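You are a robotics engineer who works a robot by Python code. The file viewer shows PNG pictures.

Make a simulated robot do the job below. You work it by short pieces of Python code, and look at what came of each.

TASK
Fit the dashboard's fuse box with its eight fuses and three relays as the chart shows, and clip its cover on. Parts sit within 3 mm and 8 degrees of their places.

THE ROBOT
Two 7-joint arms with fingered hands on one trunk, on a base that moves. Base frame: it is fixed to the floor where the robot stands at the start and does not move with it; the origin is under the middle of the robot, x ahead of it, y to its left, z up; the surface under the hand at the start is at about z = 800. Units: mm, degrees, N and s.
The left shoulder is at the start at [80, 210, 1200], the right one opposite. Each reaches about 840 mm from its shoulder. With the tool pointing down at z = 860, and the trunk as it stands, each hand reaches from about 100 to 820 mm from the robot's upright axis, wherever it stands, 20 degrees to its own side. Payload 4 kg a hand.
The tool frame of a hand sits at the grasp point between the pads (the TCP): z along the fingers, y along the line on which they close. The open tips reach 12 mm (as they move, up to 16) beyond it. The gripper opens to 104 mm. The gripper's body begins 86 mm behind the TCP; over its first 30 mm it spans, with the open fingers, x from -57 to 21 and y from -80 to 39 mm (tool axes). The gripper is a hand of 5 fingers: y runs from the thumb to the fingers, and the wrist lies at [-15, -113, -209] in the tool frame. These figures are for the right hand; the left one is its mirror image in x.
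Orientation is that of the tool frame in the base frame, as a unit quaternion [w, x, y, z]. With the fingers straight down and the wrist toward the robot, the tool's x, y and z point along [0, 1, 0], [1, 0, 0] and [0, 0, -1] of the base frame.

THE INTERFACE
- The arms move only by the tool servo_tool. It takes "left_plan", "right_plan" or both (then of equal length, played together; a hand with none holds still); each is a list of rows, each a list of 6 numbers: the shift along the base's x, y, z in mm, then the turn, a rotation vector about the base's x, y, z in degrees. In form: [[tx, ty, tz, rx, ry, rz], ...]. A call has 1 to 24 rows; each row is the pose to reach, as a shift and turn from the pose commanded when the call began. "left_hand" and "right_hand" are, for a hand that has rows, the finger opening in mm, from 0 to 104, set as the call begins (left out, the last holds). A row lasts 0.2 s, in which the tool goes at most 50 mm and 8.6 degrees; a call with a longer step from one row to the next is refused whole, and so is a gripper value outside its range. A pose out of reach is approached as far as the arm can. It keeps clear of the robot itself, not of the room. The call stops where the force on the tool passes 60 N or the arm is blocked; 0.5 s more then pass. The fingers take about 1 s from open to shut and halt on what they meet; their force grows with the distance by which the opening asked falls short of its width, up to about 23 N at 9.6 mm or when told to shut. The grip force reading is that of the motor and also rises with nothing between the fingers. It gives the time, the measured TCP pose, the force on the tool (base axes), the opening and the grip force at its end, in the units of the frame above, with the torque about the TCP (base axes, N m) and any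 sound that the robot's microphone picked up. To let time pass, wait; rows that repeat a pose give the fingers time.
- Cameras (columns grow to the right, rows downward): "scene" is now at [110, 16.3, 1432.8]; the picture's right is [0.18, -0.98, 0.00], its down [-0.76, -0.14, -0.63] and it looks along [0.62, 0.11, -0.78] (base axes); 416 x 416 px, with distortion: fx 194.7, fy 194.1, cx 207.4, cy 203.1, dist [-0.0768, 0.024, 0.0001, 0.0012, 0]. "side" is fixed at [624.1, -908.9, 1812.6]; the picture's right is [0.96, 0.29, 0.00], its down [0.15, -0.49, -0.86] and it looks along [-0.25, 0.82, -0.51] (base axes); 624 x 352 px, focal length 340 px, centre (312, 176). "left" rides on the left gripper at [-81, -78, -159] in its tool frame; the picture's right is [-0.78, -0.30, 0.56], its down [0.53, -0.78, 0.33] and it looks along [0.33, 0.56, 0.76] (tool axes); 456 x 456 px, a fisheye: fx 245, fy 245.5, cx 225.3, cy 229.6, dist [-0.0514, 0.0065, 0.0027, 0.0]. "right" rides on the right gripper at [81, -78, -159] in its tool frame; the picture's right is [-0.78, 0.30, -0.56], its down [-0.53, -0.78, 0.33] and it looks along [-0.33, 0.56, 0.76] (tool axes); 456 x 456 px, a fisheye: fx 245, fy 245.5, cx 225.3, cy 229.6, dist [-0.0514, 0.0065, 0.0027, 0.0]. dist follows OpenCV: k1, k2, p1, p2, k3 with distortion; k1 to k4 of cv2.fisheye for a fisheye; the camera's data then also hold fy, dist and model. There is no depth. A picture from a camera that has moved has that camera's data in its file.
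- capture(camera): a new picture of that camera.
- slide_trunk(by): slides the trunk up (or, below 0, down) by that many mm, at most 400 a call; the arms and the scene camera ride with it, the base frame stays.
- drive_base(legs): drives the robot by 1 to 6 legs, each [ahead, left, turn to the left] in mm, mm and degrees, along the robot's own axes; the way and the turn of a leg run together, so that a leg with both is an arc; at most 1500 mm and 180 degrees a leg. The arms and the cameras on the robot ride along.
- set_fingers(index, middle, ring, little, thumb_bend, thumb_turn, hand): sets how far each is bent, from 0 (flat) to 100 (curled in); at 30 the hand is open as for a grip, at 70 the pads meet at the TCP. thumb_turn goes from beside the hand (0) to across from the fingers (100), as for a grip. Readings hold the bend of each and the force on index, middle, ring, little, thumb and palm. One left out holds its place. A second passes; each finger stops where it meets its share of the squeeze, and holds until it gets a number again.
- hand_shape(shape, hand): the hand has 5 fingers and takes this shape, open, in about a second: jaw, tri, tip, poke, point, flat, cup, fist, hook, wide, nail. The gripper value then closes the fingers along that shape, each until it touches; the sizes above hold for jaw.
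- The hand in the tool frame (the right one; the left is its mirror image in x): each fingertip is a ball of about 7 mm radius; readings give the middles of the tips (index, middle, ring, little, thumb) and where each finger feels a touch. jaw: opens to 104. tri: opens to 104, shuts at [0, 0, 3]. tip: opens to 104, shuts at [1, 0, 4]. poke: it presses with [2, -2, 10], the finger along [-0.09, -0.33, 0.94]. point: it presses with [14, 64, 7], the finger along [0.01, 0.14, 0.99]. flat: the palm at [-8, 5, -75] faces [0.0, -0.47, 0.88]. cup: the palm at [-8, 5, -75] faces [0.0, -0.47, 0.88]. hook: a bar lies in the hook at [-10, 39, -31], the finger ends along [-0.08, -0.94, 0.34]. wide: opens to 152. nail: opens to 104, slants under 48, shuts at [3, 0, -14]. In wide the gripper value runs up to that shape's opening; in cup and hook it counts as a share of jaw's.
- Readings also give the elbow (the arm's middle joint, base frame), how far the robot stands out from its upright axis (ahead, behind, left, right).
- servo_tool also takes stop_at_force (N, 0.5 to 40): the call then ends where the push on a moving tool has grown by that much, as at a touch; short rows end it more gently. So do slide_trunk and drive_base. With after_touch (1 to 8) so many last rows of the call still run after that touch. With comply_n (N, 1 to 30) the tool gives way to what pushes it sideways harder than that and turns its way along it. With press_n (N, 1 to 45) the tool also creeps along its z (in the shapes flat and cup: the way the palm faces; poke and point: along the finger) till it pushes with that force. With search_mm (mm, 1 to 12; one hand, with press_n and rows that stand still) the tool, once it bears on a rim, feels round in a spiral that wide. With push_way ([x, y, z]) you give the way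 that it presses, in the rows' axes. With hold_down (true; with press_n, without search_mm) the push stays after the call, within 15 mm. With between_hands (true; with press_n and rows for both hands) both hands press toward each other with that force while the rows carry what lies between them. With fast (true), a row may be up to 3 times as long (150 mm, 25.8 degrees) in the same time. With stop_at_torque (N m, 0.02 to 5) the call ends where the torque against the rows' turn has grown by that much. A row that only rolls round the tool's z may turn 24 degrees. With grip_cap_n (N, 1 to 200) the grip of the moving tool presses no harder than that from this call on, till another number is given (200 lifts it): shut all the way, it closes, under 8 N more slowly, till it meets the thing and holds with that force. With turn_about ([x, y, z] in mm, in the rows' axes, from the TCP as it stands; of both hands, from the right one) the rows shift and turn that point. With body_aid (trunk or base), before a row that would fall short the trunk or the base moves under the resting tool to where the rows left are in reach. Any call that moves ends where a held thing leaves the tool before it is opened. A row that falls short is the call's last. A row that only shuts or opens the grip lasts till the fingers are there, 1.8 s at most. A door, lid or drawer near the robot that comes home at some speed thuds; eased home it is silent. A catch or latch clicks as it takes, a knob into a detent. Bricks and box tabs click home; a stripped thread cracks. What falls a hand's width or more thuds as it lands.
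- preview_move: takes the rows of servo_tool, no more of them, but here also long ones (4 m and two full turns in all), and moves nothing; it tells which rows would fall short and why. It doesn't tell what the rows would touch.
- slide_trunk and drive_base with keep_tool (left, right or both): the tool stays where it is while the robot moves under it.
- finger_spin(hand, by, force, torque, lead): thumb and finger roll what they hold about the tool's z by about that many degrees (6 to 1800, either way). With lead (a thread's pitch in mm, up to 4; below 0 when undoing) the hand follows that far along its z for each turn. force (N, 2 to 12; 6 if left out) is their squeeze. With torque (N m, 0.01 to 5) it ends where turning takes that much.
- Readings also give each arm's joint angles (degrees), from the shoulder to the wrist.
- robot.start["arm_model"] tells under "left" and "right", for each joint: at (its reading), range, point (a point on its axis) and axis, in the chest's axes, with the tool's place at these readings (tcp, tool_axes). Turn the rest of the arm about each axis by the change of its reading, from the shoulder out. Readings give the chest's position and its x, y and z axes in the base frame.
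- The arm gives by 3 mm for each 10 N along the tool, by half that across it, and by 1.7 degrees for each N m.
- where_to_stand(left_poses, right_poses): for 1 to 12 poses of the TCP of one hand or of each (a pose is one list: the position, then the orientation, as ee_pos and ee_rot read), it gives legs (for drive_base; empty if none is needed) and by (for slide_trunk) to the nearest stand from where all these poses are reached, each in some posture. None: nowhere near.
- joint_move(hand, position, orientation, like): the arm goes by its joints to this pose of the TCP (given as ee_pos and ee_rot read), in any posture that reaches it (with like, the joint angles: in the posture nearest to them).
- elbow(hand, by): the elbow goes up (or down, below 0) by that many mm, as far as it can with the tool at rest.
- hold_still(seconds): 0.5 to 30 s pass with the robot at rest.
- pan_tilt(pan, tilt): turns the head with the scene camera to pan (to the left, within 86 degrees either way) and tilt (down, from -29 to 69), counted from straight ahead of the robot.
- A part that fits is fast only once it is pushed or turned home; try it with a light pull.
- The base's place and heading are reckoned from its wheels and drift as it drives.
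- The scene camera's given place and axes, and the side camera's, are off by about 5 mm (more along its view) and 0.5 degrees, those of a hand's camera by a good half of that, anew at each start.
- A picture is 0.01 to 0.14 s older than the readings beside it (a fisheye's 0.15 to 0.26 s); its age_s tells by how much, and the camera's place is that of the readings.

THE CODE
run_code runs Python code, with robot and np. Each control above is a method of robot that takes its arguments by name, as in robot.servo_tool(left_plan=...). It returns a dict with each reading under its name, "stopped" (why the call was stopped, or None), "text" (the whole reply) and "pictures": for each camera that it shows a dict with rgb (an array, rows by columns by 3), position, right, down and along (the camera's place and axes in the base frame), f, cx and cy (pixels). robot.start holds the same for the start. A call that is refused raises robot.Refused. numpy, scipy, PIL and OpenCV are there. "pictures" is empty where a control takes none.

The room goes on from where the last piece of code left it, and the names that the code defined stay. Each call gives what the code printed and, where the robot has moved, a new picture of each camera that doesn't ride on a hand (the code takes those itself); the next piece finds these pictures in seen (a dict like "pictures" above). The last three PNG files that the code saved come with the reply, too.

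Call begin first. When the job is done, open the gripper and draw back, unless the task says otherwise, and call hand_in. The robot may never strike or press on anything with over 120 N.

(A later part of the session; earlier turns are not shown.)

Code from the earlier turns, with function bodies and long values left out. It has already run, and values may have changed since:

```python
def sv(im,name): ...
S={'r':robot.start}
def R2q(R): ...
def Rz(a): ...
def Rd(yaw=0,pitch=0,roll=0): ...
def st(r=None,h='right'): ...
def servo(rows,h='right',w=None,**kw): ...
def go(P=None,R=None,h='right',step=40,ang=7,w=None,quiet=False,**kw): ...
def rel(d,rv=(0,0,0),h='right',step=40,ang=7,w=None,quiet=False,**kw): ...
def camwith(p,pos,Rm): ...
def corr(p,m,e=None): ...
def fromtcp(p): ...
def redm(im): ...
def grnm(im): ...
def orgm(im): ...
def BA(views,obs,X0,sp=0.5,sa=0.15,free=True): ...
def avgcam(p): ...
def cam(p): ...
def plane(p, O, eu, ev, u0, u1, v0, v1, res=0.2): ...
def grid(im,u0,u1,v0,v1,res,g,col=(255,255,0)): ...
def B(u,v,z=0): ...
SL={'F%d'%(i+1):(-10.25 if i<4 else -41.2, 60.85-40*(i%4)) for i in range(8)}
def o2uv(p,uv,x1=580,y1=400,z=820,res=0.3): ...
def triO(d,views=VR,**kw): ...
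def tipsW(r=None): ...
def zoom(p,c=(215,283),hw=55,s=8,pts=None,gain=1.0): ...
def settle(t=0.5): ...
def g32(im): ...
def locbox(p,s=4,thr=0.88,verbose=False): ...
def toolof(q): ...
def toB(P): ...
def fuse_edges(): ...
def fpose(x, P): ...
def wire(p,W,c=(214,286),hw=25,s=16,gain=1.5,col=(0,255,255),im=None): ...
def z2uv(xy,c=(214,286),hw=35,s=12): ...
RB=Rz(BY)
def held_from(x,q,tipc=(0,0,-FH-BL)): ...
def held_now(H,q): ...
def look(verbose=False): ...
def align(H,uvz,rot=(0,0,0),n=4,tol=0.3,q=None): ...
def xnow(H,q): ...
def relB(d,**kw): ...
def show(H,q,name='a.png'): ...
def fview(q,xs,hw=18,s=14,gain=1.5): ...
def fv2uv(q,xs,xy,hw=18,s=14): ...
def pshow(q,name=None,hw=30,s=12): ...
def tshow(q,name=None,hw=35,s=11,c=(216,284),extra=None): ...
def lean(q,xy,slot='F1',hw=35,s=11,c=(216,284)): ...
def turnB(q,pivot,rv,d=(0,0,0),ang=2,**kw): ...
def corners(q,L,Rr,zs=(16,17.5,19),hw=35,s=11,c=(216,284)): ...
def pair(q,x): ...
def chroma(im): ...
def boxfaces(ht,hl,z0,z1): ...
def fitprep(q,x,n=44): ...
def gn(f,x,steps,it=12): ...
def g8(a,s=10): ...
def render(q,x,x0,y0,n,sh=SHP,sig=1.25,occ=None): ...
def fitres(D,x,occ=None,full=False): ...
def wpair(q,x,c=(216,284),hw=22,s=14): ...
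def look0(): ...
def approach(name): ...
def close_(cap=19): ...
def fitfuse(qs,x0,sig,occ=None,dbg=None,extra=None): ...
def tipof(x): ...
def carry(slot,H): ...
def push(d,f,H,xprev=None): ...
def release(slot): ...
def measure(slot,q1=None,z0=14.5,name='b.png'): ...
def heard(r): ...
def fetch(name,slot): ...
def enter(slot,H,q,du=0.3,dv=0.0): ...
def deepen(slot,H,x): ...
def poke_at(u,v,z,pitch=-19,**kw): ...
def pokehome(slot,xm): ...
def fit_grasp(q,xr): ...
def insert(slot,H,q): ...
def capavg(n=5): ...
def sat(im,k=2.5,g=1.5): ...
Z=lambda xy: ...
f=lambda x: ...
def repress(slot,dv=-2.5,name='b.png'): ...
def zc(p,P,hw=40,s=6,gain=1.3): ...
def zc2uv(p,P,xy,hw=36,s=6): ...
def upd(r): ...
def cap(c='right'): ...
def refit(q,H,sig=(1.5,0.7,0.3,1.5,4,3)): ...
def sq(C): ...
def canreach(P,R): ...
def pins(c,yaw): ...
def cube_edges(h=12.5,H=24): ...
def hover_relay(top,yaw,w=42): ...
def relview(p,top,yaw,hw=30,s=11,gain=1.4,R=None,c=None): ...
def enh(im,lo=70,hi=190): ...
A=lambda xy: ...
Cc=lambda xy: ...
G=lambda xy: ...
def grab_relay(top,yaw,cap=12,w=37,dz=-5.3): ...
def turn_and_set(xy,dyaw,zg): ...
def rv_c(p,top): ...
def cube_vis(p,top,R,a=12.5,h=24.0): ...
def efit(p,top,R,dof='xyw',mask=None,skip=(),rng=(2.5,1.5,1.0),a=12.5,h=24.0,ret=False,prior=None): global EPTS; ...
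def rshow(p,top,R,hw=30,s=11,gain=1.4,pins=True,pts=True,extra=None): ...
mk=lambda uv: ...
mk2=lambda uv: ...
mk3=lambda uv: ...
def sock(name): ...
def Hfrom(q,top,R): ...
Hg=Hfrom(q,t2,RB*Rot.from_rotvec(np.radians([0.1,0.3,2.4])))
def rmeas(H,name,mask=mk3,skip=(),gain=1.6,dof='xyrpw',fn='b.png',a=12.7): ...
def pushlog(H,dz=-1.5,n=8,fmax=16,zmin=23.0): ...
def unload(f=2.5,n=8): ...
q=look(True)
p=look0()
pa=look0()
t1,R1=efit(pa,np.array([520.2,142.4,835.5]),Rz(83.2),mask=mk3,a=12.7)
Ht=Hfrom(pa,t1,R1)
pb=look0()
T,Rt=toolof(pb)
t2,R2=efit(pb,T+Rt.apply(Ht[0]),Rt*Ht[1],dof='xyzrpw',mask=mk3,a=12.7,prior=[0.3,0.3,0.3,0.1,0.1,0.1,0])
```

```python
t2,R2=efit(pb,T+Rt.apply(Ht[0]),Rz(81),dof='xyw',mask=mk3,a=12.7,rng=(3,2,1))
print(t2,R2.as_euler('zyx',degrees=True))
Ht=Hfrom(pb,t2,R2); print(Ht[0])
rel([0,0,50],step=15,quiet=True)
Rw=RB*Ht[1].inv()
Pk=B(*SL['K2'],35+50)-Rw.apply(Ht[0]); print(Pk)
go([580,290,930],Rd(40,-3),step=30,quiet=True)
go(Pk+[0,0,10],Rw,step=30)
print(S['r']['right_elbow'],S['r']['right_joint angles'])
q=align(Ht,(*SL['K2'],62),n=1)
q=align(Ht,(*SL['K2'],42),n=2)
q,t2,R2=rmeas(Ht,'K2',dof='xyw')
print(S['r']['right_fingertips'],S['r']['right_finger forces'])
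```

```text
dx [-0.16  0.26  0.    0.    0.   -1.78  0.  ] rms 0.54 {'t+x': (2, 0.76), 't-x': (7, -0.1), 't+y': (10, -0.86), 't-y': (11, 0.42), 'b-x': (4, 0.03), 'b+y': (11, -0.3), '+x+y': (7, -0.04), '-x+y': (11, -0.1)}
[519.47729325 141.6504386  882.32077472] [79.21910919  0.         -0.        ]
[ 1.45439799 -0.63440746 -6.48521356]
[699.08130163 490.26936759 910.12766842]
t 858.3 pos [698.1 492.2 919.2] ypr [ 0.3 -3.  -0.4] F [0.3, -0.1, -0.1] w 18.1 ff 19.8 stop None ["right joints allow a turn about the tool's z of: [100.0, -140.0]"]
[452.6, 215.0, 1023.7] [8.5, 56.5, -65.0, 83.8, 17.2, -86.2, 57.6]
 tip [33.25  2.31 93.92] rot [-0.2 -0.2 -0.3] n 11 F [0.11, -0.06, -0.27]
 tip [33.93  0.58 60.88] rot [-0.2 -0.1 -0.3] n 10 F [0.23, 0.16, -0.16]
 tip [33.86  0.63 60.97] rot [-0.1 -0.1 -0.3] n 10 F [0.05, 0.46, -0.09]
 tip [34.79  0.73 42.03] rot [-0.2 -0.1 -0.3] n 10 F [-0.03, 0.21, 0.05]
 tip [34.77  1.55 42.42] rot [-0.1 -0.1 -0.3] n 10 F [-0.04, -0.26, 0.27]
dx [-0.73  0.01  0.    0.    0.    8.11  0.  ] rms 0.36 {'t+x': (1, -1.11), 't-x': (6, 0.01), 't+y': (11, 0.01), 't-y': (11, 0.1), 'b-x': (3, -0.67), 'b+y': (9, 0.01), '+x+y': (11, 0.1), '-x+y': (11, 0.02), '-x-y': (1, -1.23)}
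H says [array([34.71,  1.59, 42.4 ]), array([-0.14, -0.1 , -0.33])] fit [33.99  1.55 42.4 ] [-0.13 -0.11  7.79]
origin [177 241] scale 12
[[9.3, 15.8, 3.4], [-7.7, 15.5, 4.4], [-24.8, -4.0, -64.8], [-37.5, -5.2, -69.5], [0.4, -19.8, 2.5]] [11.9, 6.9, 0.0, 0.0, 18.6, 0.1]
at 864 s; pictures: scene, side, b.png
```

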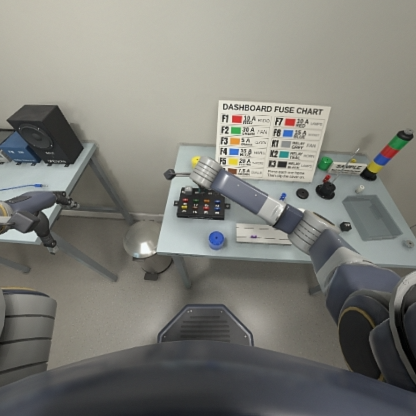

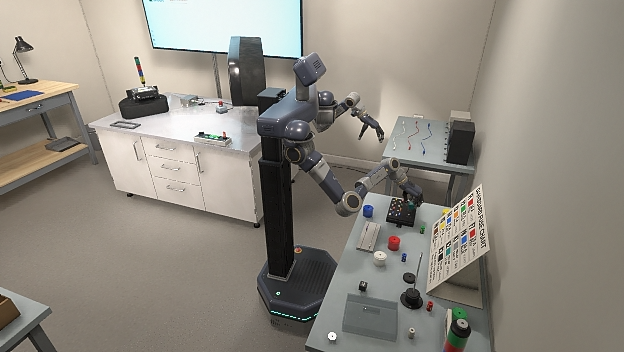

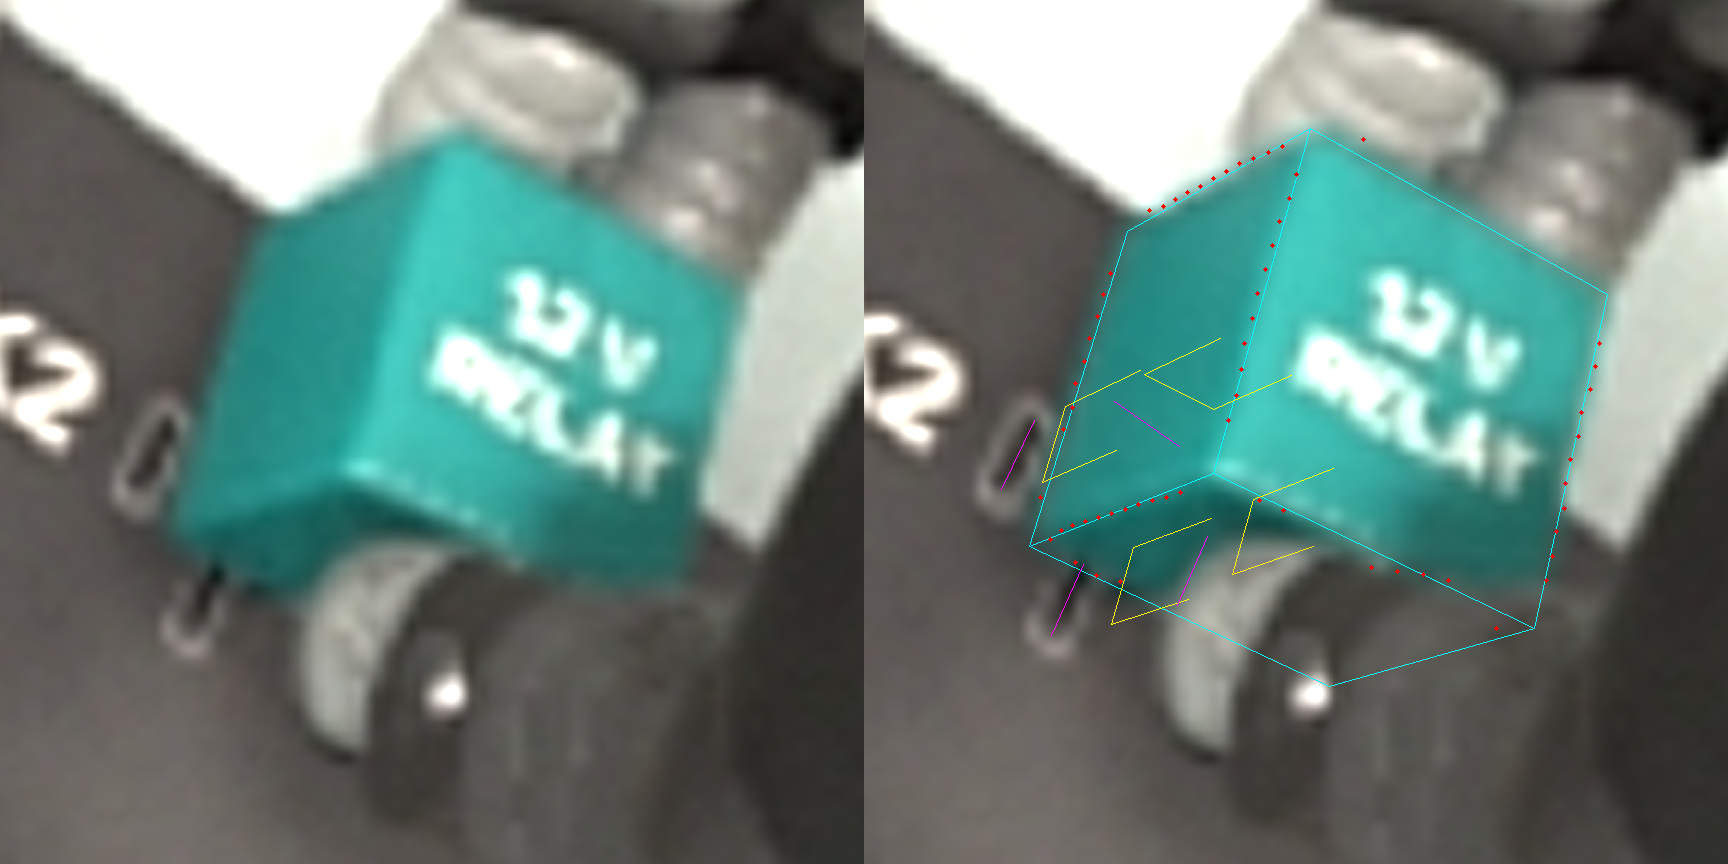

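```python
mk4=lambda uv: np.hypot(uv[0]-211,uv[1]-298)<13 or (uv[1]>288 and uv[0]>212 and uv[0]<233)
Ht=Hfrom(q,t2,R2)
for i in range(6):
    settle()
    q=look(); T,Rt=toolof(q)
    t2,R2=efit(q,T+Rt.apply(Ht[0]),Rt*Ht[1],dof='xyw',mask=mk4,a=12.7,rng=(3,2,1))
    print(S['r']['t'],toB(t2).round(2),(RB.inv()*R2).as_rotvec(degrees=True).round(1),S['r']['right_finger forces'],S['r']['right_bend'])
```

```text
dx [ 0.11 -0.01  0.    0.    0.    0.09  0.  ] rms 0.35 {'t+x': (10, -0.27), 't-x': (6, 0.18), 't+y': (11, 0.04), 't-y': (11, 0.12), 'b-x': (4, -0.6), 'b+y': (9, 0.01), '+x+y': (11, 0.16), '-x+y': (11, -0.0)}
864.6 [34.09  1.55 42.39] [-0.1 -0.1  7.9] [11.9, 6.9, 0.1, 0.0, 18.6, 0.0] [64.0, 63.0, 100.0, 100.0, 61.0, 100.0]
dx [ 0.04  0.2   0.    0.    0.   -0.53  0.  ] rms 0.31 {'t+x': (10, -0.28), 't-x': (6, 0.17), 't+y': (11, 0.05), 't-y': (11, 0.15), 'b-x': (4, -0.62), 'b+y': (9, -0.03), '+x+y': (11, 0.12), '-x+y': (11, 0.04)}
865.7 [34.    1.77 42.39] [-0.1 -0.1  7.3] [12.1, 6.6, 0.1, 0.1, 18.9, 0.0] [64.0, 63.0, 100.0, 100.0, 61.0, 100.0]
dx [ 0.05  0.19  0.    0.    0.   -0.54  0.  ] rms 0.31 {'t+x': (10, -0.28), 't-x': (6, 0.18), 't+y': (11, 0.09), 't-y': (11, 0.13), 'b-x': (4, -0.62), 'b+y': (9, -0.06), '+x+y': (11, 0.12), '-x+y': (11, 0.03)}
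866.7 [34.01  1.75 42.39] [-0.1 -0.1  7.2] [12.3, 6.7, 0.1, 0.0, 18.8, 0.1] [64.0, 63.0, 100.0, 100.0, 61.0, 100.0]
dx [ 0.03  0.21  0.    0.    0.   -0.68  0.  ] rms 0.35 {'t+x': (10, -0.29), 't-x': (6, 0.18), 't+y': (11, 0.06), 't-y': (11, 0.12), 'b-x': (4, -0.62), 'b+y': (10, 0.1), '+x+y': (11, 0.12), '-x+y': (11, 0.04)}
867.7 [34.    1.76 42.4 ] [-0.1 -0.1  7.1] [12.1, 6.6, 0.0, 0.1, 18.9, 0.1] [64.0, 63.0, 100.0, 100.0, 61.0, 100.0]
dx [ 0.02  0.2   0.    0.    0.   -0.63  0.  ] rms 0.31 {'t+x': (10, -0.3), 't-x': (6, 0.15), 't+y': (11, 0.07), 't-y': (11, 0.14), 'b-x': (4, -0.6), 'b+y': (9, -0.02), '+x+y': (11, 0.14), '-x+y': (11, 0.03)}
868.7 [33.99  1.76 42.4 ] [-0.1 -0.1  7.2] [12.2, 6.7, 0.1, 0.0, 18.9, 0.0] [64.0, 63.0, 100.0, 100.0, 61.0, 100.0]
dx [ 0.03  0.2   0.    0.    0.   -0.49  0.  ] rms 0.32 {'t+x': (10, -0.27), 't-x': (6, 0.16), 't+y': (11, 0.07), 't-y': (11, 0.13), 'b-x': (4, -0.64), 'b+y': (9, -0.04), '+x+y': (11, 0.12), '-x+y': (11, 0.02)}
869.8 [34.    1.76 42.4 ] [-0.1 -0.1  7.3] [12.2, 6.7, 0.0, 0.0, 18.9, 0.0] [64.0, 63.0, 100.0, 100.0, 61.0, 100.0]
at 870 s; pictures: scene, side
```

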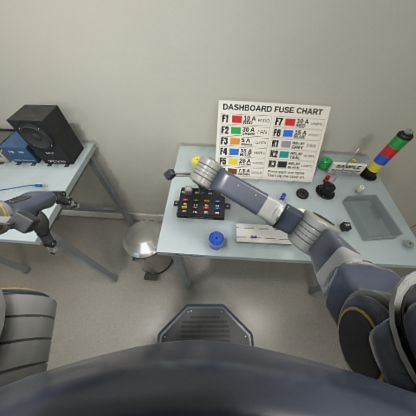

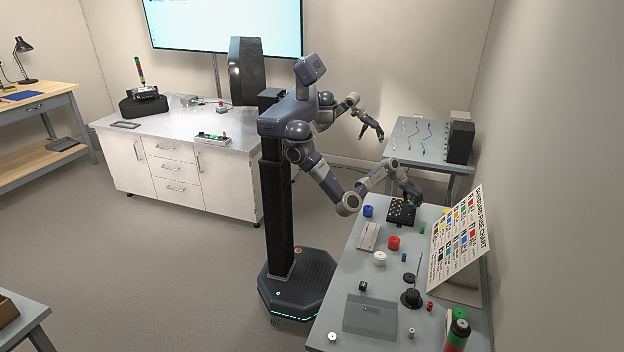

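```python
Ht=Hfrom(q,t2,R2)
q=align(Ht,(*SL['K2'],40),n=3,tol=0.4)
q,t2,R2=rmeas(Ht,'K2',dof='xyw',mask=mk4)
Ht=Hfrom(q,t2,R2)
q=align(Ht,(SL['K2'][0]-0.1,SL['K2'][1]+0.2,37.5),n=3,tol=0.3,q=q)
q,t2,R2=rmeas(Ht,'K2',dof='xyw',mask=mk4)
```

```text
tip [34.01  1.75 42.4 ] rot [-0.1 -0.1  7.3] n 10 F [0.25, -0.03, 0.03]
 tip [33.27  1.38 40.34] rot [-0.2  0.   0.3] n 10 F [0.11, -0.27, -0.48]
 tip [34.28  1.38 40.56] rot [-0.2 -0.   0.3] n 10 F [0.0, 0.01, -0.39]
dx [ 0.01 -0.04  0.    0.    0.    0.57  0.  ] rms 0.48 {'t+x': (10, -0.25), 't-x': (6, 0.26), 't+y': (11, 0.01), 't-y': (11, 0.31), 'b-x': (4, -0.81), 'b+y': (10, 0.27), '+x+y': (11, 0.14), '-x+y': (11, 0.2)}
H says [array([34.24,  1.4 , 40.5 ]), array([-0.26,  0.01,  0.3 ])] fit [34.26  1.35 40.5 ] [-0.26  0.    0.87]
origin [177 241] scale 12
 tip [34.26  1.35 40.5 ] rot [-0.3  0.   0.9] n 10 F [0.22, 0.33, -0.27]
 tip [34.11  0.43 37.26] rot [ 0.3 -0.3 -0.1] n 10 F [-0.12, 0.04, -0.68]
 tip [34.58  1.76 37.53] rot [ 0.2 -0.3 -0.1] n 10 F [-0.12, -0.11, -0.12]
 tip [33.43  1.61 37.77] rot [ 0.3 -0.3 -0.1] n 10 F [-0.39, -0.1, -0.17]
dx [ 0.28 -0.1   0.    0.    0.   -0.79  0.  ] rms 0.42 {'t+x': (10, -0.2), 't-x': (5, -0.12), 't+y': (11, 0.21), 't-y': (11, 0.38), 'b-x': (4, -0.48), 'b+y': (10, -0.01), '+x+y': (10, 0.15), '-x+y': (9, 0.22)}
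H says [array([33.46,  1.59, 37.74]), array([ 0.26, -0.34, -0.09])] fit [33.74  1.5  37.74] [ 0.26 -0.34 -0.88]
origin [177 241] scale 12
at 877 s; pictures: scene, side, b.png
```

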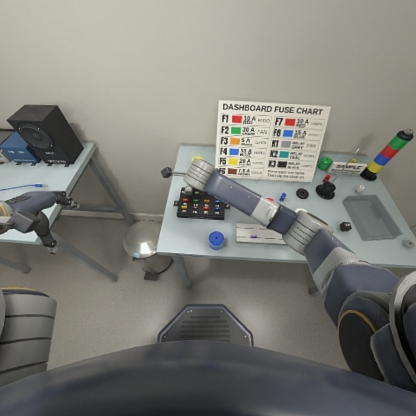

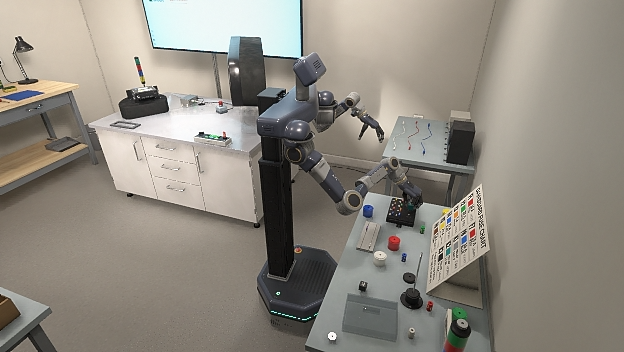

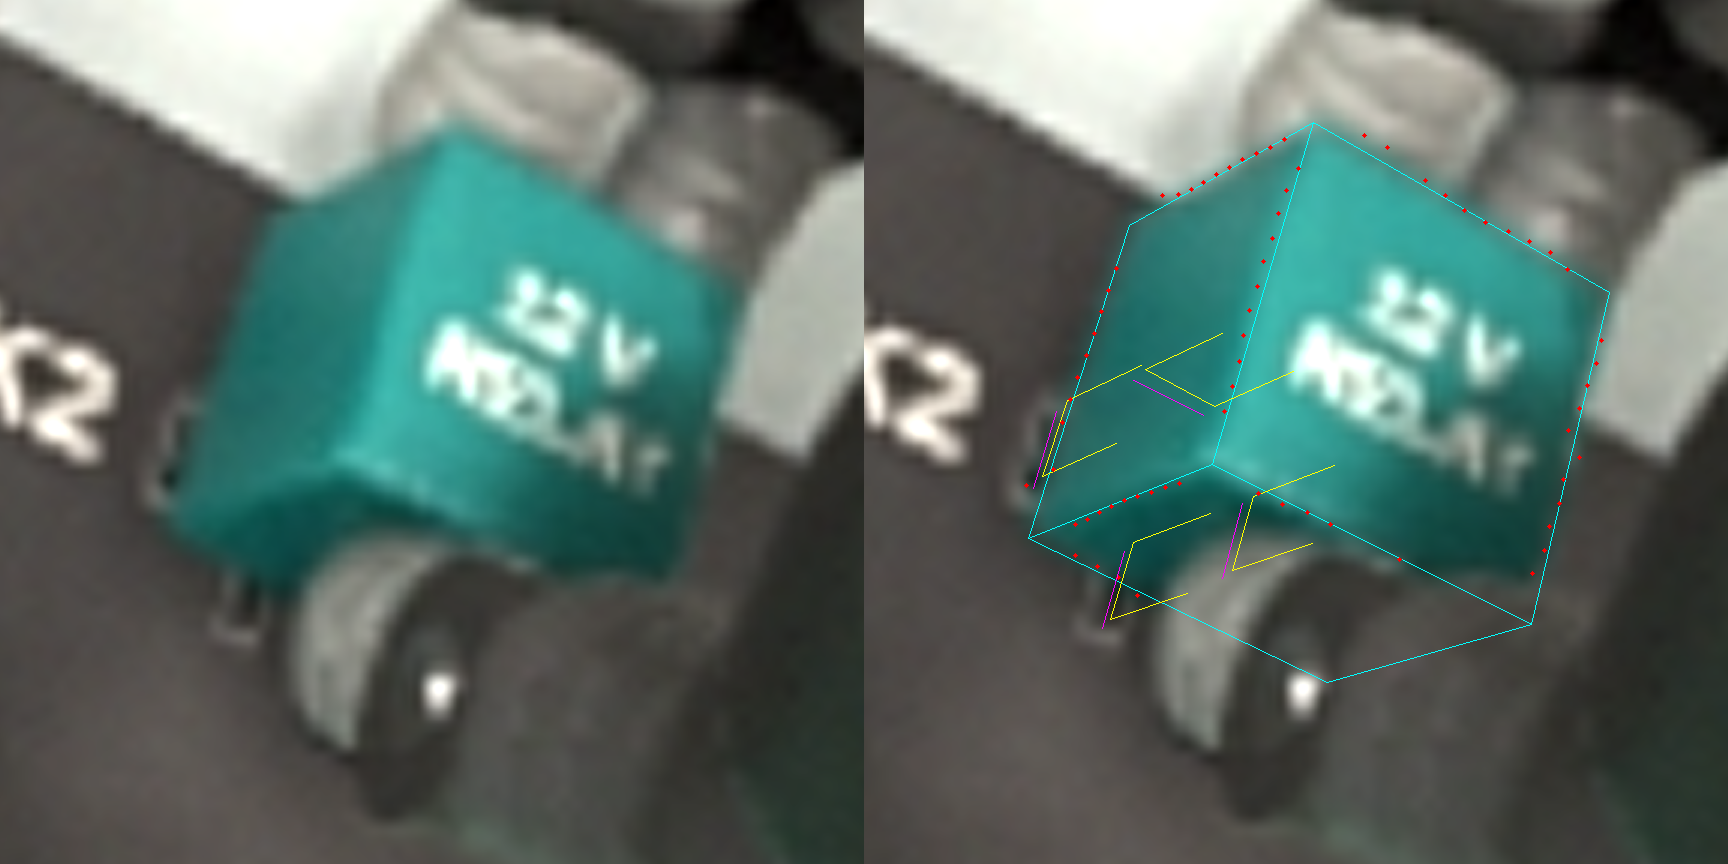

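```python
Ht=Hfrom(q,t2,R2)
r=relB([0,0,-7.5],step=0.5,stop_at_force=3.5)
q,t2,R2=rmeas(Ht,'K2',dof='xyw',mask=mk4)
print(S['r']['right_mean force'])
```

```text
t 879.2 pos [698.  490.4 859.6] ypr [-7.6 -3.2  0.1] F [-0.1, 0.7, -0.7] w 17.9 ff 20.0 stop stopped in row 9 (right hand): the force on the tool changed by as much as was asked; the commanded pose now lies on the row's line, as far along as the tool got ["right joints allow a turn about the tool's z of: [90.0, -140.0]", "stopped in row 9 (right hand): the force on the tool changed by as much as was asked; the commanded pose now lies on the row's line, as far along as the tool got"]
dx [-0.07 -0.    0.    0.    0.   -0.63  0.  ] rms 0.41 {'t+x': (10, -0.27), 't-x': (5, 0.02), 't+y': (11, 0.11), 't-y': (11, 0.18), 'b-x': (3, -0.1), 'b+y': (11, 0.09), '+x+y': (9, 0.11), '-x+y': (11, 0.05)}
H says [array([33.55,  1.  , 35.13]), array([ 0.23, -0.36, -0.88])] fit [33.48  0.99 35.13] [ 0.23 -0.36 -1.51]
origin [177 241] scale 12
[-0.08, 0.43, 0.23]
at 880 s; pictures: scene, side, b.png
```

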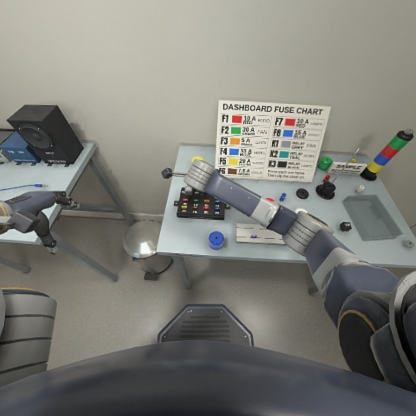

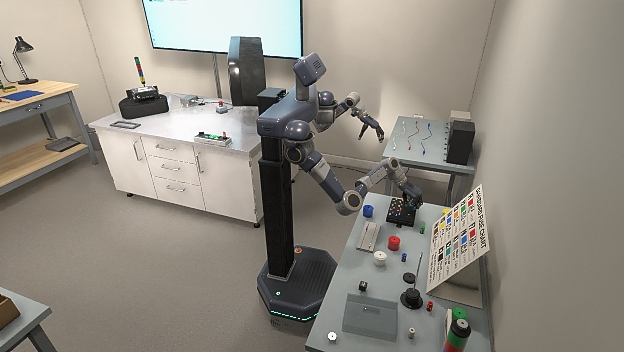

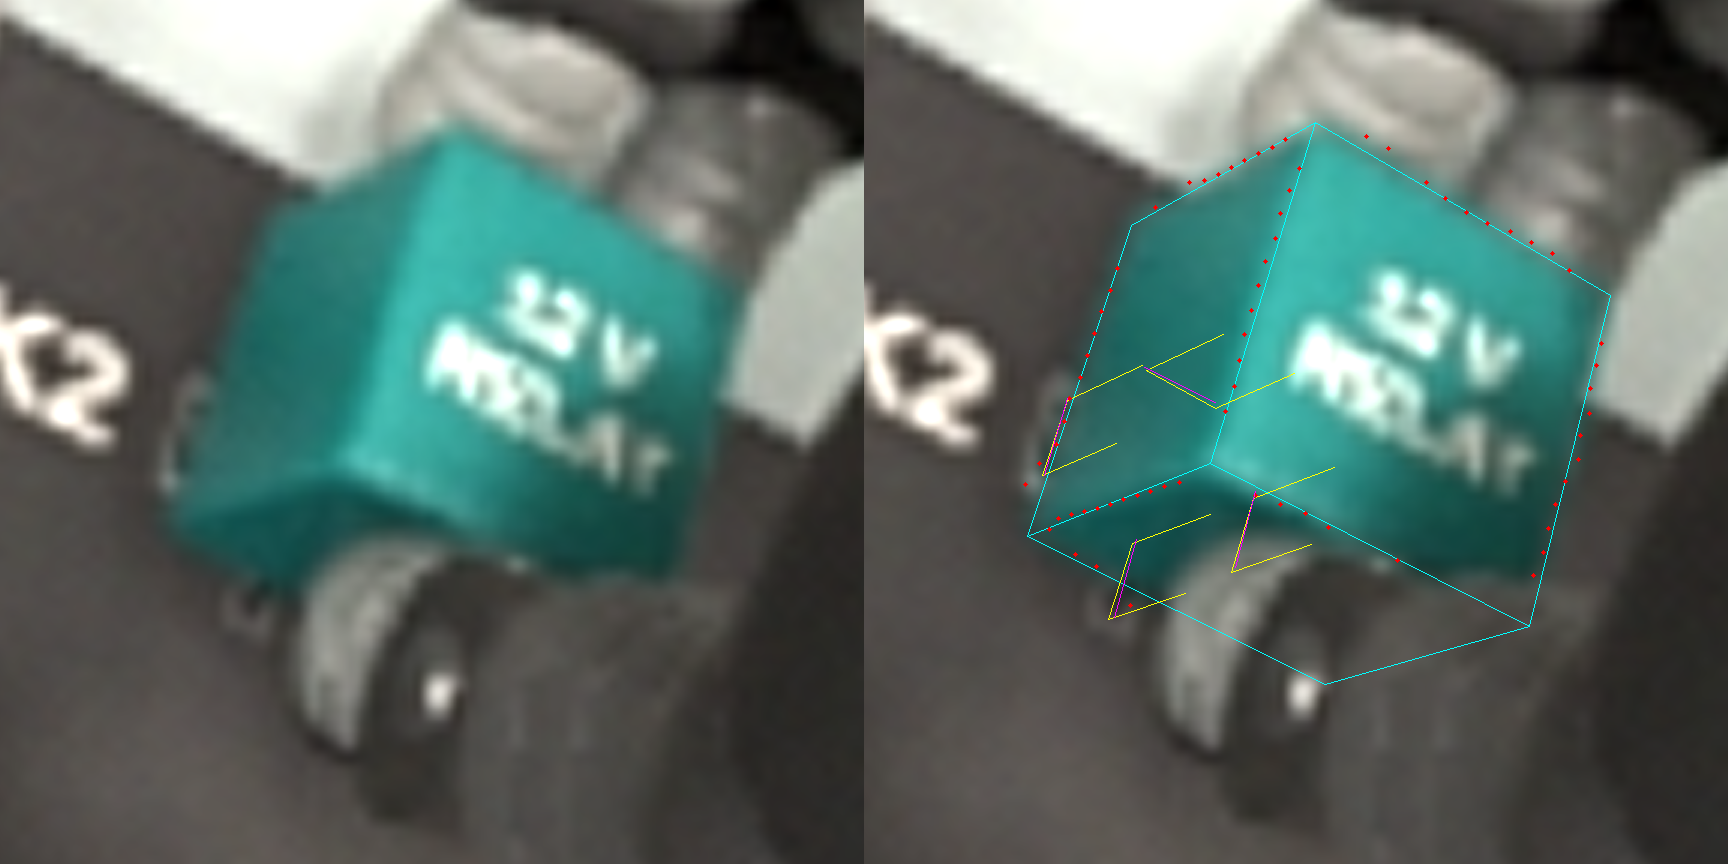

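```python
Ht=Hfrom(q,t2,R2)
rel(RB.apply([0.6,0,0.3]),rv=(0,0,1.2),quiet=True)
q=look(); print([v.round(2) for v in held_now(Ht,q)])
q=pushlog(Ht,dz=-1.2,n=5,fmax=4)
q,t2,R2=rmeas(Ht,'K2',dof='xyw',mask=mk4)
```

```text
[array([34.45,  0.96, 35.34]), array([ 0.15, -0.23, -0.48])]
[34.21  1.57 34.92] [ 0.2 -0.2 -0.5] F [ 0.  -0.6  2. ] w 17.9
[34.07  1.64 34.76] [ 0.2 -0.3 -0.5] F [-0.3  0.1  3.5] w 18.3
[33.97  1.84 34.61] [ 0.2 -0.4 -0.5] F [-0.3  0.3  4.5] w 18.1
dx [ 0.19 -0.46  0.    0.    0.    0.15  0.  ] rms 0.44 {'t+x': (10, -0.43), 't-x': (5, 0.44), 't+y': (11, 0.27), 't-y': (11, 0.02), 'b-x': (4, -0.51), 'b+y': (7, -0.02), '+x+y': (9, 0.19), '-x+y': (11, 0.01)}
H says [array([33.97,  1.84, 34.61]), array([ 0.25, -0.4 , -0.5 ])] fit [34.19  1.39 34.61] [ 0.25 -0.4  -0.35]
origin [177 241] scale 12
at 886 s; pictures: scene, side, b.png
```

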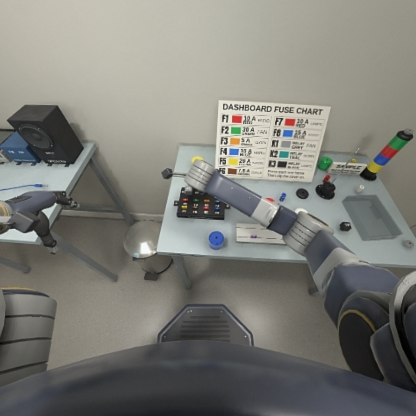

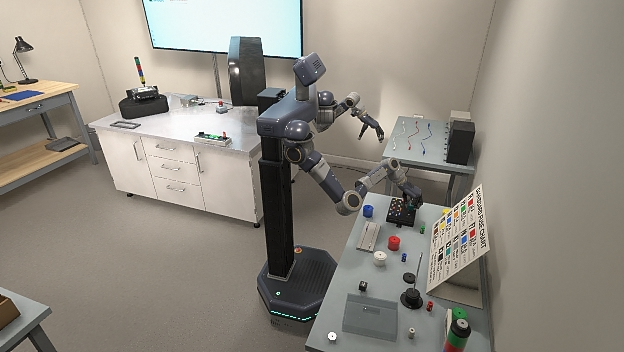

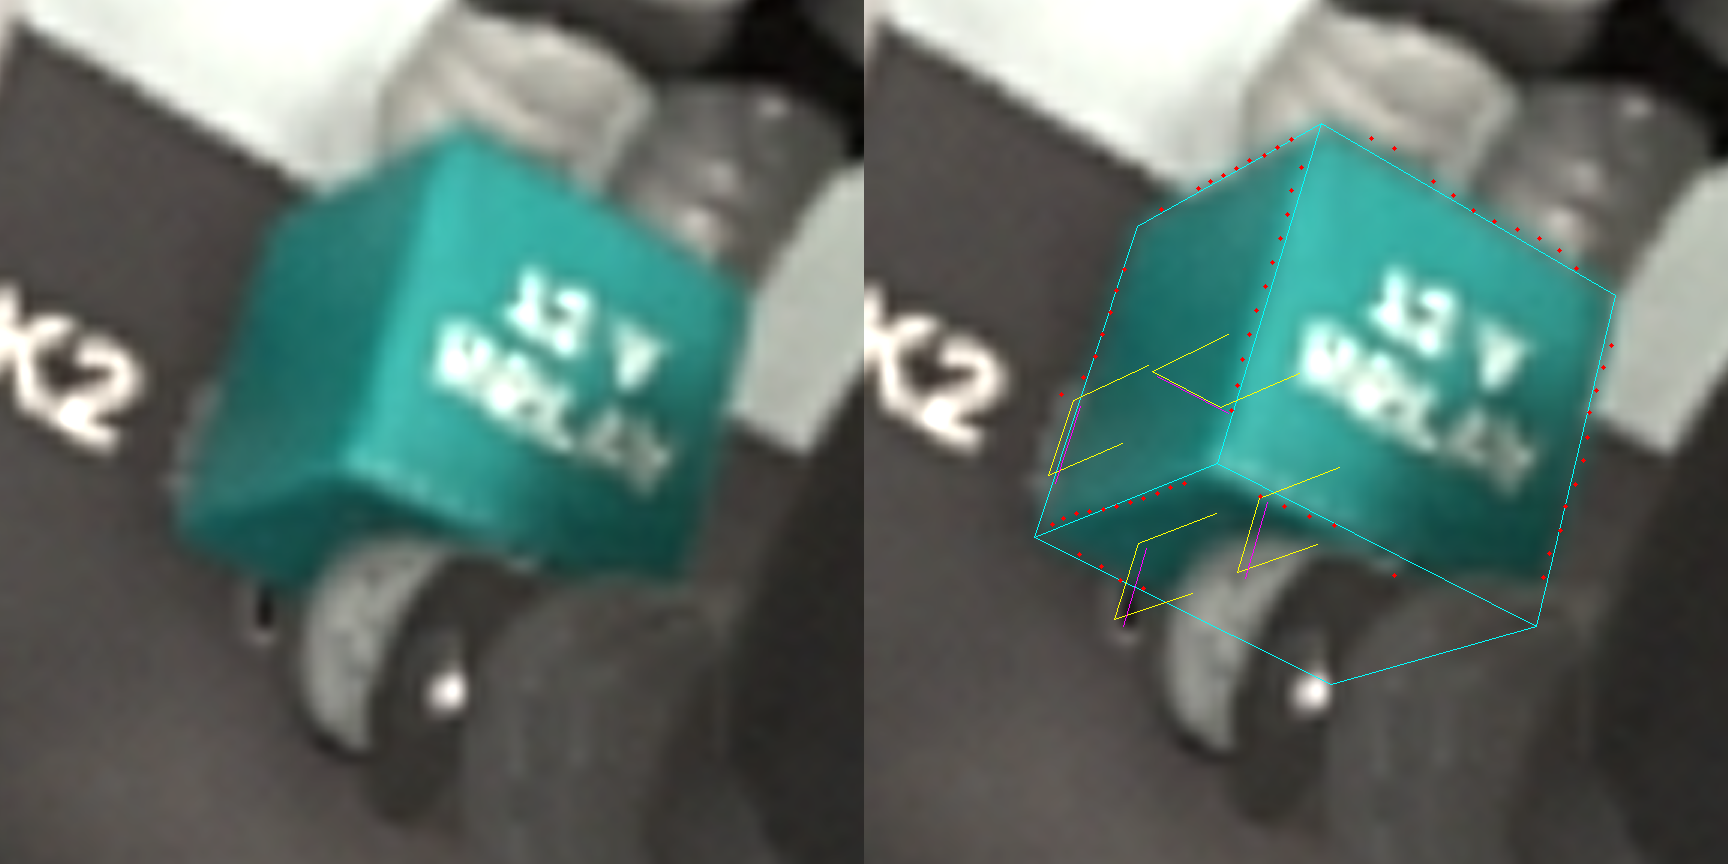

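```python
relB([0,0,3.0],step=1,quiet=True); settle(); print(S['r']['right_mean force'])
q=look(); T,Rt=toolof(q)
for dof in ('xyw','xyrpw','xyzw','xyzrpw'):
    t2,R2=efit(q,T+Rt.apply(Ht[0]),Rt*Ht[1],dof=dof,mask=mk4,a=12.7,skip=())
    print(dof,toB(t2).round(2),(RB.inv()*R2).as_rotvec(degrees=True).round(1),'pins',toB(t2+R2.apply([0,0,-34.5])).round(2))
pa=capavg(6)
print(type(pa))
z=zoom(pa,(196,285),16,28,gain=3.0)
sv(z,'a.png')
```

```text
[-0.22, -0.87, 2.27]
dx [ 0.44 -0.19  0.    0.    0.    2.22  0.  ] rms 0.44 {'t+x': (10, -0.25), 't-x': (5, -0.17), 't+y': (11, 0.29), 't-y': (11, 0.08), 'b-x': (4, -0.59), 'b+y': (11, -0.0), '+x+y': (9, 0.12), '-x+y': (11, 0.36)}
xyw [34.28  1.28 34.94] [ 0.2 -0.3  1.7] pins [34.44  1.39  0.44]
dx [ 0.47 -0.14  0.   -1.18 -0.33  2.19  0.  ] rms 0.4 {'t+x': (10, -0.15), 't-x': (5, -0.23), 't+y': (11, 0.08), 't-y': (11, 0.19), 'b-x': (3, -0.68), 'b+y': (10, 0.25), '+x+y': (9, 0.09), '-x+y': (11, 0.3)}
xyrpw [34.3   1.34 34.94] [-1.  -0.7  1.6] pins [34.73  0.75  0.45]
dx [ 0.33 -0.07  0.26  0.    0.    2.19  0.  ] rms 0.46 {'t+x': (11, -0.29), 't-x': (5, -0.16), 't+y': (11, 0.3), 't-y': (11, 0.13), 'b-x': (3, -0.79), 'b+y': (10, -0.06), '+x+y': (9, 0.14), '-x+y': (11, 0.37)}
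xyzw [34.16  1.4  35.2 ] [ 0.2 -0.3  1.6] pins [34.33  1.5   0.7 ]
dx [ 0.44 -0.16 -0.07 -1.04 -0.77  2.24  0.  ] rms 0.48 {'t+x': (10, -0.16), 't-x': (6, -0.05), 't+y': (11, 0.09), 't-y': (11, 0.15), 'b-x': (3, -0.61), 'b+y': (11, 0.3), '+x+y': (9, -0.01), '-x+y': (11, 0.35)}
xyzrpw [34.28  1.31 34.87] [-0.8 -1.1  1.7] pins [34.96  0.83  0.38]
<class 'dict'>
at 888 s; pictures: scene, side, a.png
```

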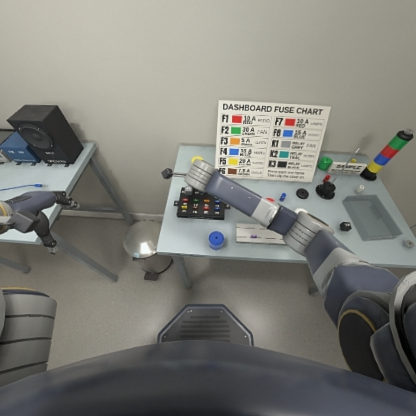

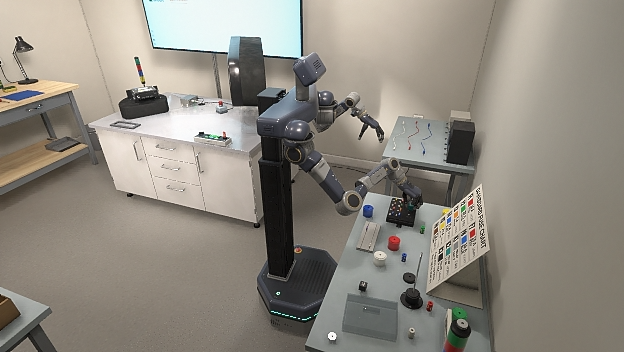

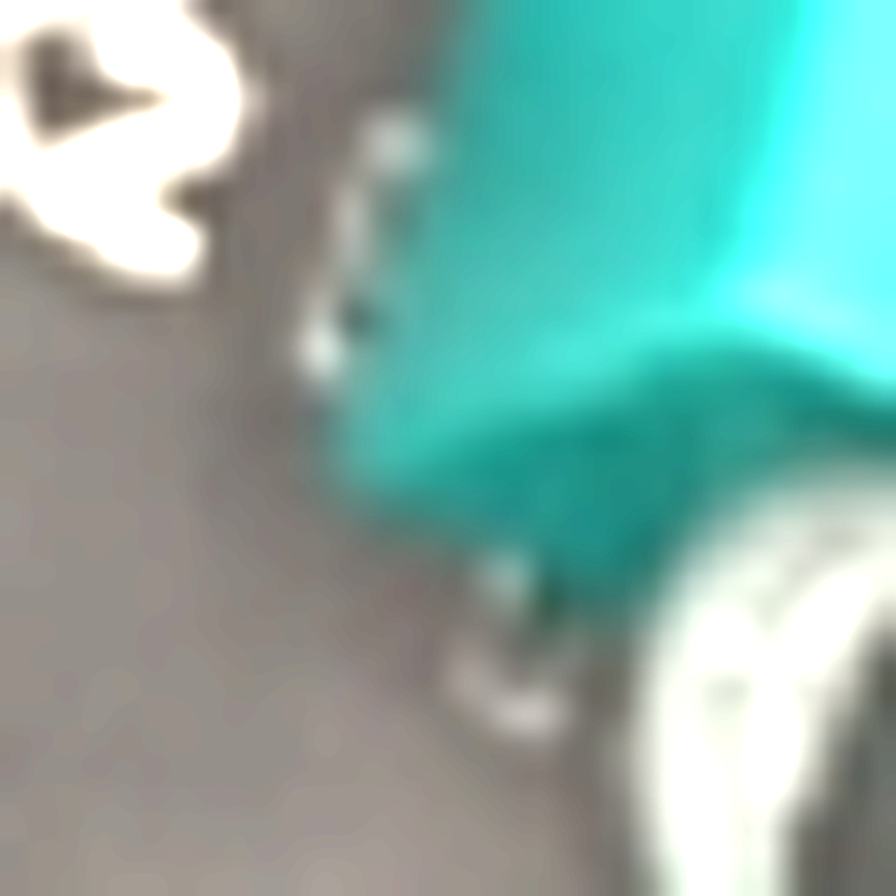

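```python
relB([0,0,2.5],step=1,quiet=True); settle(); print(S['r']['right_mean force'])
q=look(); T,Rt=toolof(q)
t2,R2=efit(q,T+Rt.apply(Ht[0])+np.array([0,0,-0.45]),Rt*Ht[1],dof='xyrpw',mask=mk4,a=12.7,prior=[0,0,0,0.2,0.2,0,0])
print(toB(t2).round(2),(RB.inv()*R2).as_rotvec(degrees=True).round(1),'pins',toB(t2+R2.apply([0,0,-34.5])).round(2))
Hp=Hfrom(q,t2+R2.apply([0,0,-34.5]),R2)
Ht=Hfrom(q,t2,R2)
q=align(Hp,(*SL['K2'],1.5),n=4,tol=0.25,q=q)
q,t2,R2=rmeas(Ht,'K2',dof='xyrpw',mask=mk4)
print('pins',toB(t2+R2.apply([0,0,-34.5])).round(2))
```

```text
[-0.52, -0.48, -0.43]
dx [ 0.67 -0.25  0.   -0.17 -0.53  1.55  0.  ] rms 0.37 {'t+x': (10, -0.17), 't-x': (6, 0.09), 't+y': (11, 0.13), 't-y': (11, 0.18), 'b-x': (4, -0.32), 'b+y': (9, 0.02), '+x+y': (11, 0.16), '-x+y': (11, -0.05)}
[34.94  1.07 36.96] [ 0.1 -0.8  1. ] pins [35.4   1.11  2.46]
 tip [35.4   1.11  2.46] rot [ 0.1 -0.8  1. ] n 10 F [-0.34, 0.25, -0.16]
 tip [34.36  1.01  0.9 ] rot [0.4 0.2 0.2] n 10 F [-0.17, -0.27, -0.42]
 tip [33.71  1.05  1.41] rot [0.4 0.2 0.2] n 10 F [-0.14, -0.06, -0.16]
 tip [33.71  1.02  1.45] rot [0.4 0.2 0.2] n 10 F [0.23, -0.07, -0.18]
 tip [34.66  0.97  1.68] rot [0.4 0.2 0.2] n 10 F [-0.05, 0.21, -0.7]
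dx [ 0.29 -0.4   0.   -0.63  1.17 -1.95  0.  ] rms 0.46 {'t+x': (10, -0.32), 't-x': (7, -0.1), 't+y': (11, 0.1), 't-y': (11, 0.26), 'b-x': (4, -0.11), 'b+y': (10, 0.19), '+x+y': (9, 0.15), '-x+y': (11, 0.41)}
H says [array([34.78,  0.75, 36.19]), array([0.38, 0.2 , 0.19])] fit [35.1   0.37 36.19] [-0.32  1.31 -1.76]
origin [178 240] scale 12
pins [34.3   0.19  1.7 ]
at 895 s; pictures: scene, side, b.png
```

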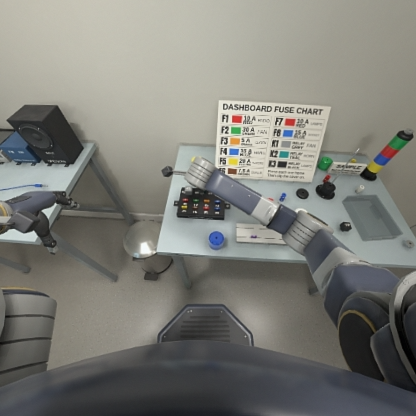

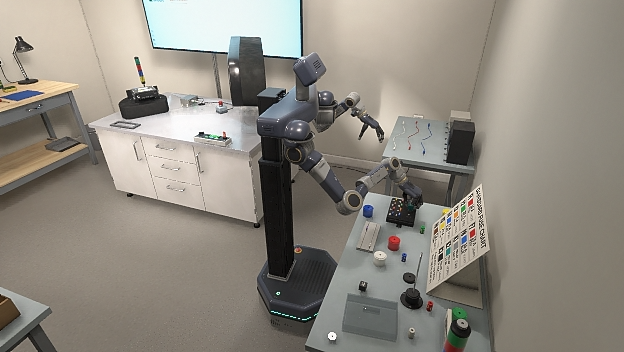

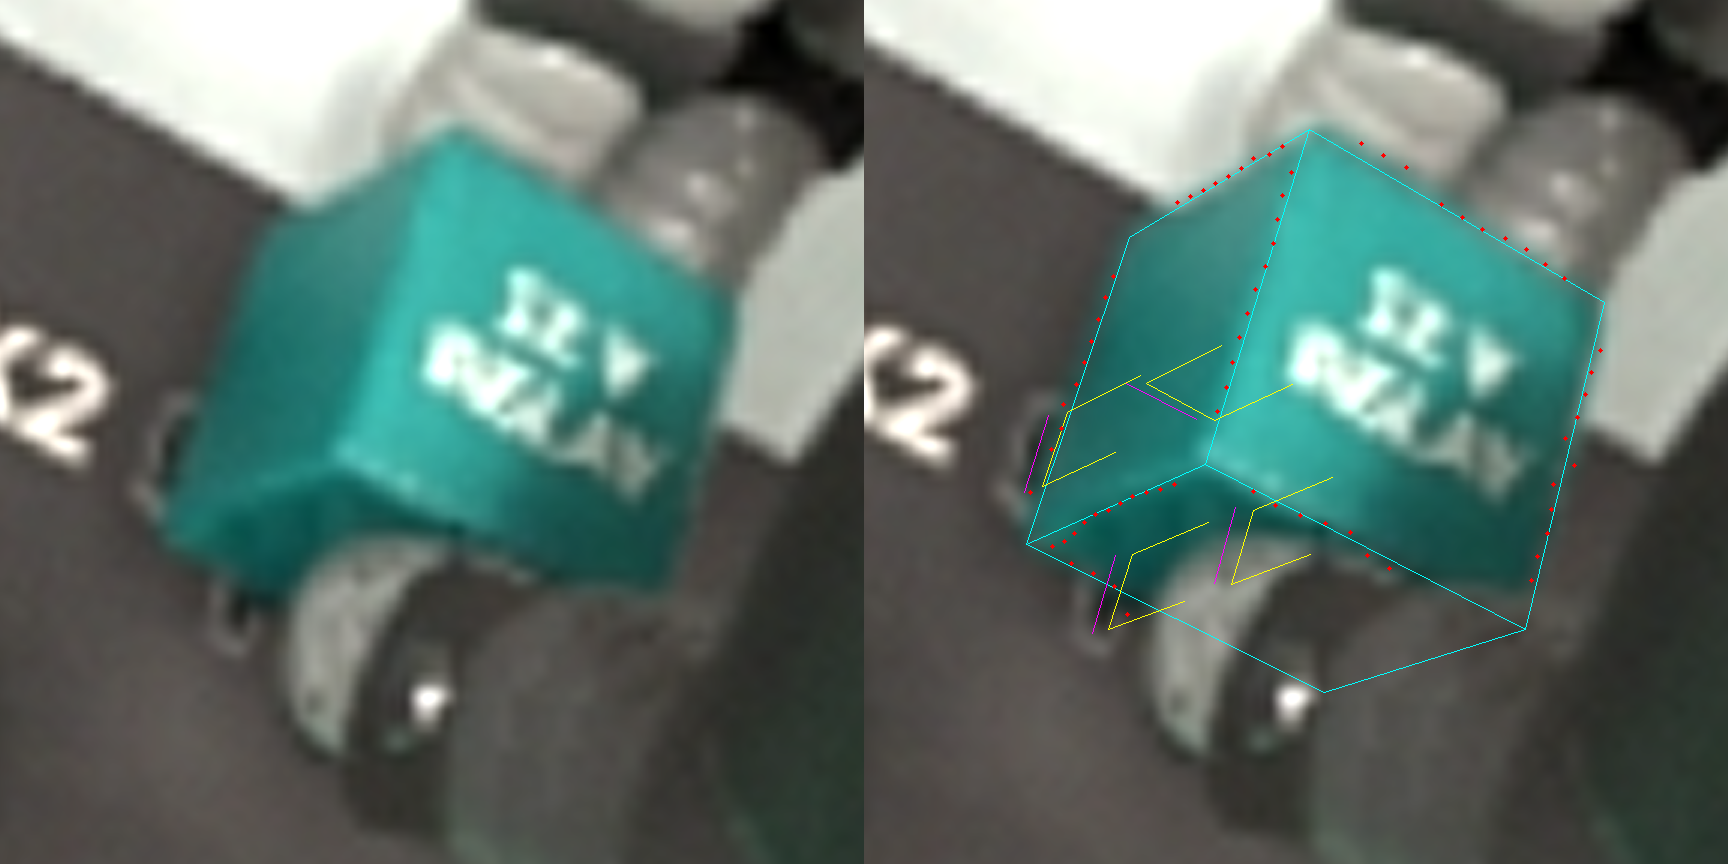

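```python
q=pushlog(Ht,dz=-1.2,n=7,fmax=3)
```

```text
[34.69  0.69 35.  ] [0.4 0.2 0.2] F [ 0.1 -0.4 -0.2] w 19.0
[34.59  0.61 34.33] [0.3 0.2 0.2] F [-0.2  0.2 -0.1] w 18.0
[34.52  1.01 33.  ] [0.4 0.2 0.2] F [-1.2 -0.6  1.2] w 18.1
[34.49  1.08 32.89] [0.4 0.2 0.2] F [-0.5 -0.3  1.3] w 18.4
[34.45  1.03 32.48] [0.4 0.2 0.2] F [-0.5 -0.2  2.9] w 18.6
[34.56  0.93 31.32] [0.4 0.1 0.2] F [-0.7 -0.2  4.5] w 18.7
at 906 s; pictures: scene, side
```

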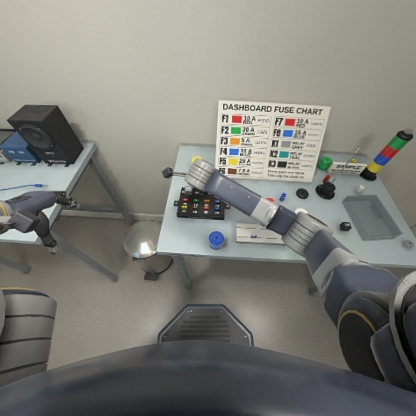

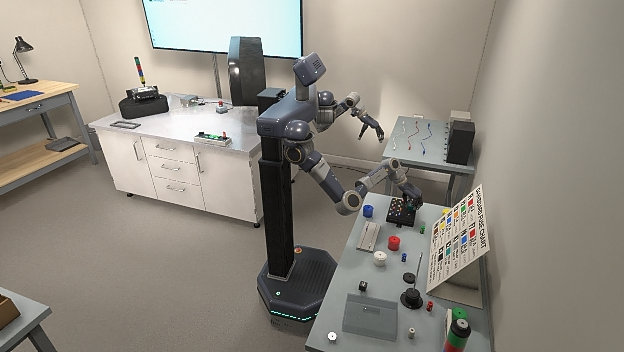

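```python
q=pushlog(Ht,dz=-2,n=5,fmax=12)
q,t2,R2=rmeas(Ht,'K2',dof='xyrpw',mask=mk4,fn='a.png')
if held_now(Ht,q)[0][2]<29.5:
    q=pushlog(Ht,dz=-2,n=8,fmax=25,zmin=20)
    q,t2,R2=rmeas(Ht,'K2',dof='xyrpw',mask=mk4)
```

```text
[34.64  1.06 30.76] [0.5 0.1 0.2] F [-1.2 -0.7  5.9] w 19.0
[34.79  1.41 29.46] [0.5 0.  0.3] F [-1.  -1.   7.4] w 19.4
[34.81  1.27 28.82] [ 0.5 -0.   0.3] F [-2.2 -1.4 10.2] w 19.0
[34.86  1.35 28.3 ] [ 0.6 -0.1  0.3] F [-2.3 -0.3 11.5] w 19.0
[34.8   1.83 27.35] [ 0.5 -0.2  0.3] F [-2.4 -1.4 15. ] w 19.5
dx [ 0.18 -1.08  0.   -1.94 -0.1  -0.46  0.  ] rms 0.38 {'t+x': (11, -0.2), 't-x': (7, 0.09), 't+y': (11, 0.1), 't-y': (11, -0.18), 'b-x': (3, 0.08), 'b+y': (11, 0.15), '+x+y': (10, 0.03), '-x+y': (11, -0.06)}
H says [array([34.8 ,  1.83, 27.34]), array([ 0.55, -0.21,  0.27])] fit [35.05  0.77 27.34] [-1.39 -0.43 -0.19]
origin [179 240] scale 12
[34.82  1.86 26.88] [ 0.6 -0.2  0.3] F [-2.2 -1.1 16.8] w 19.5
[35.05  2.73 26.28] [ 0.6 -0.4  0.3] F [-2.8 -0.9 20.1] w 18.4
   >>> 921.3 heard: snap
[35.    2.09 22.62] [ 0.6 -0.2  0.2] F [-3.  -0.7 17.1] w 18.4
dx [ 0.13 -1.63  0.   -2.58  0.55  0.89  0.  ] rms 0.44 {'t+x': (11, -0.12), 't-x': (6, 0.21), 't+y': (11, 0.12), 't-y': (11, -0.19), 'b-x': (2, 0.04), 'b+y': (6, 0.43), '+x+y': (11, -0.07), '-x+y': (10, 0.47)}
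H says [array([35.  ,  2.09, 22.62]), array([ 0.65, -0.24,  0.24])] fit [35.24  0.47 22.62] [-1.96  0.14  1.13]
origin [179 241] scale 12
at 923 s; pictures: scene, side, a.png, b.png
```

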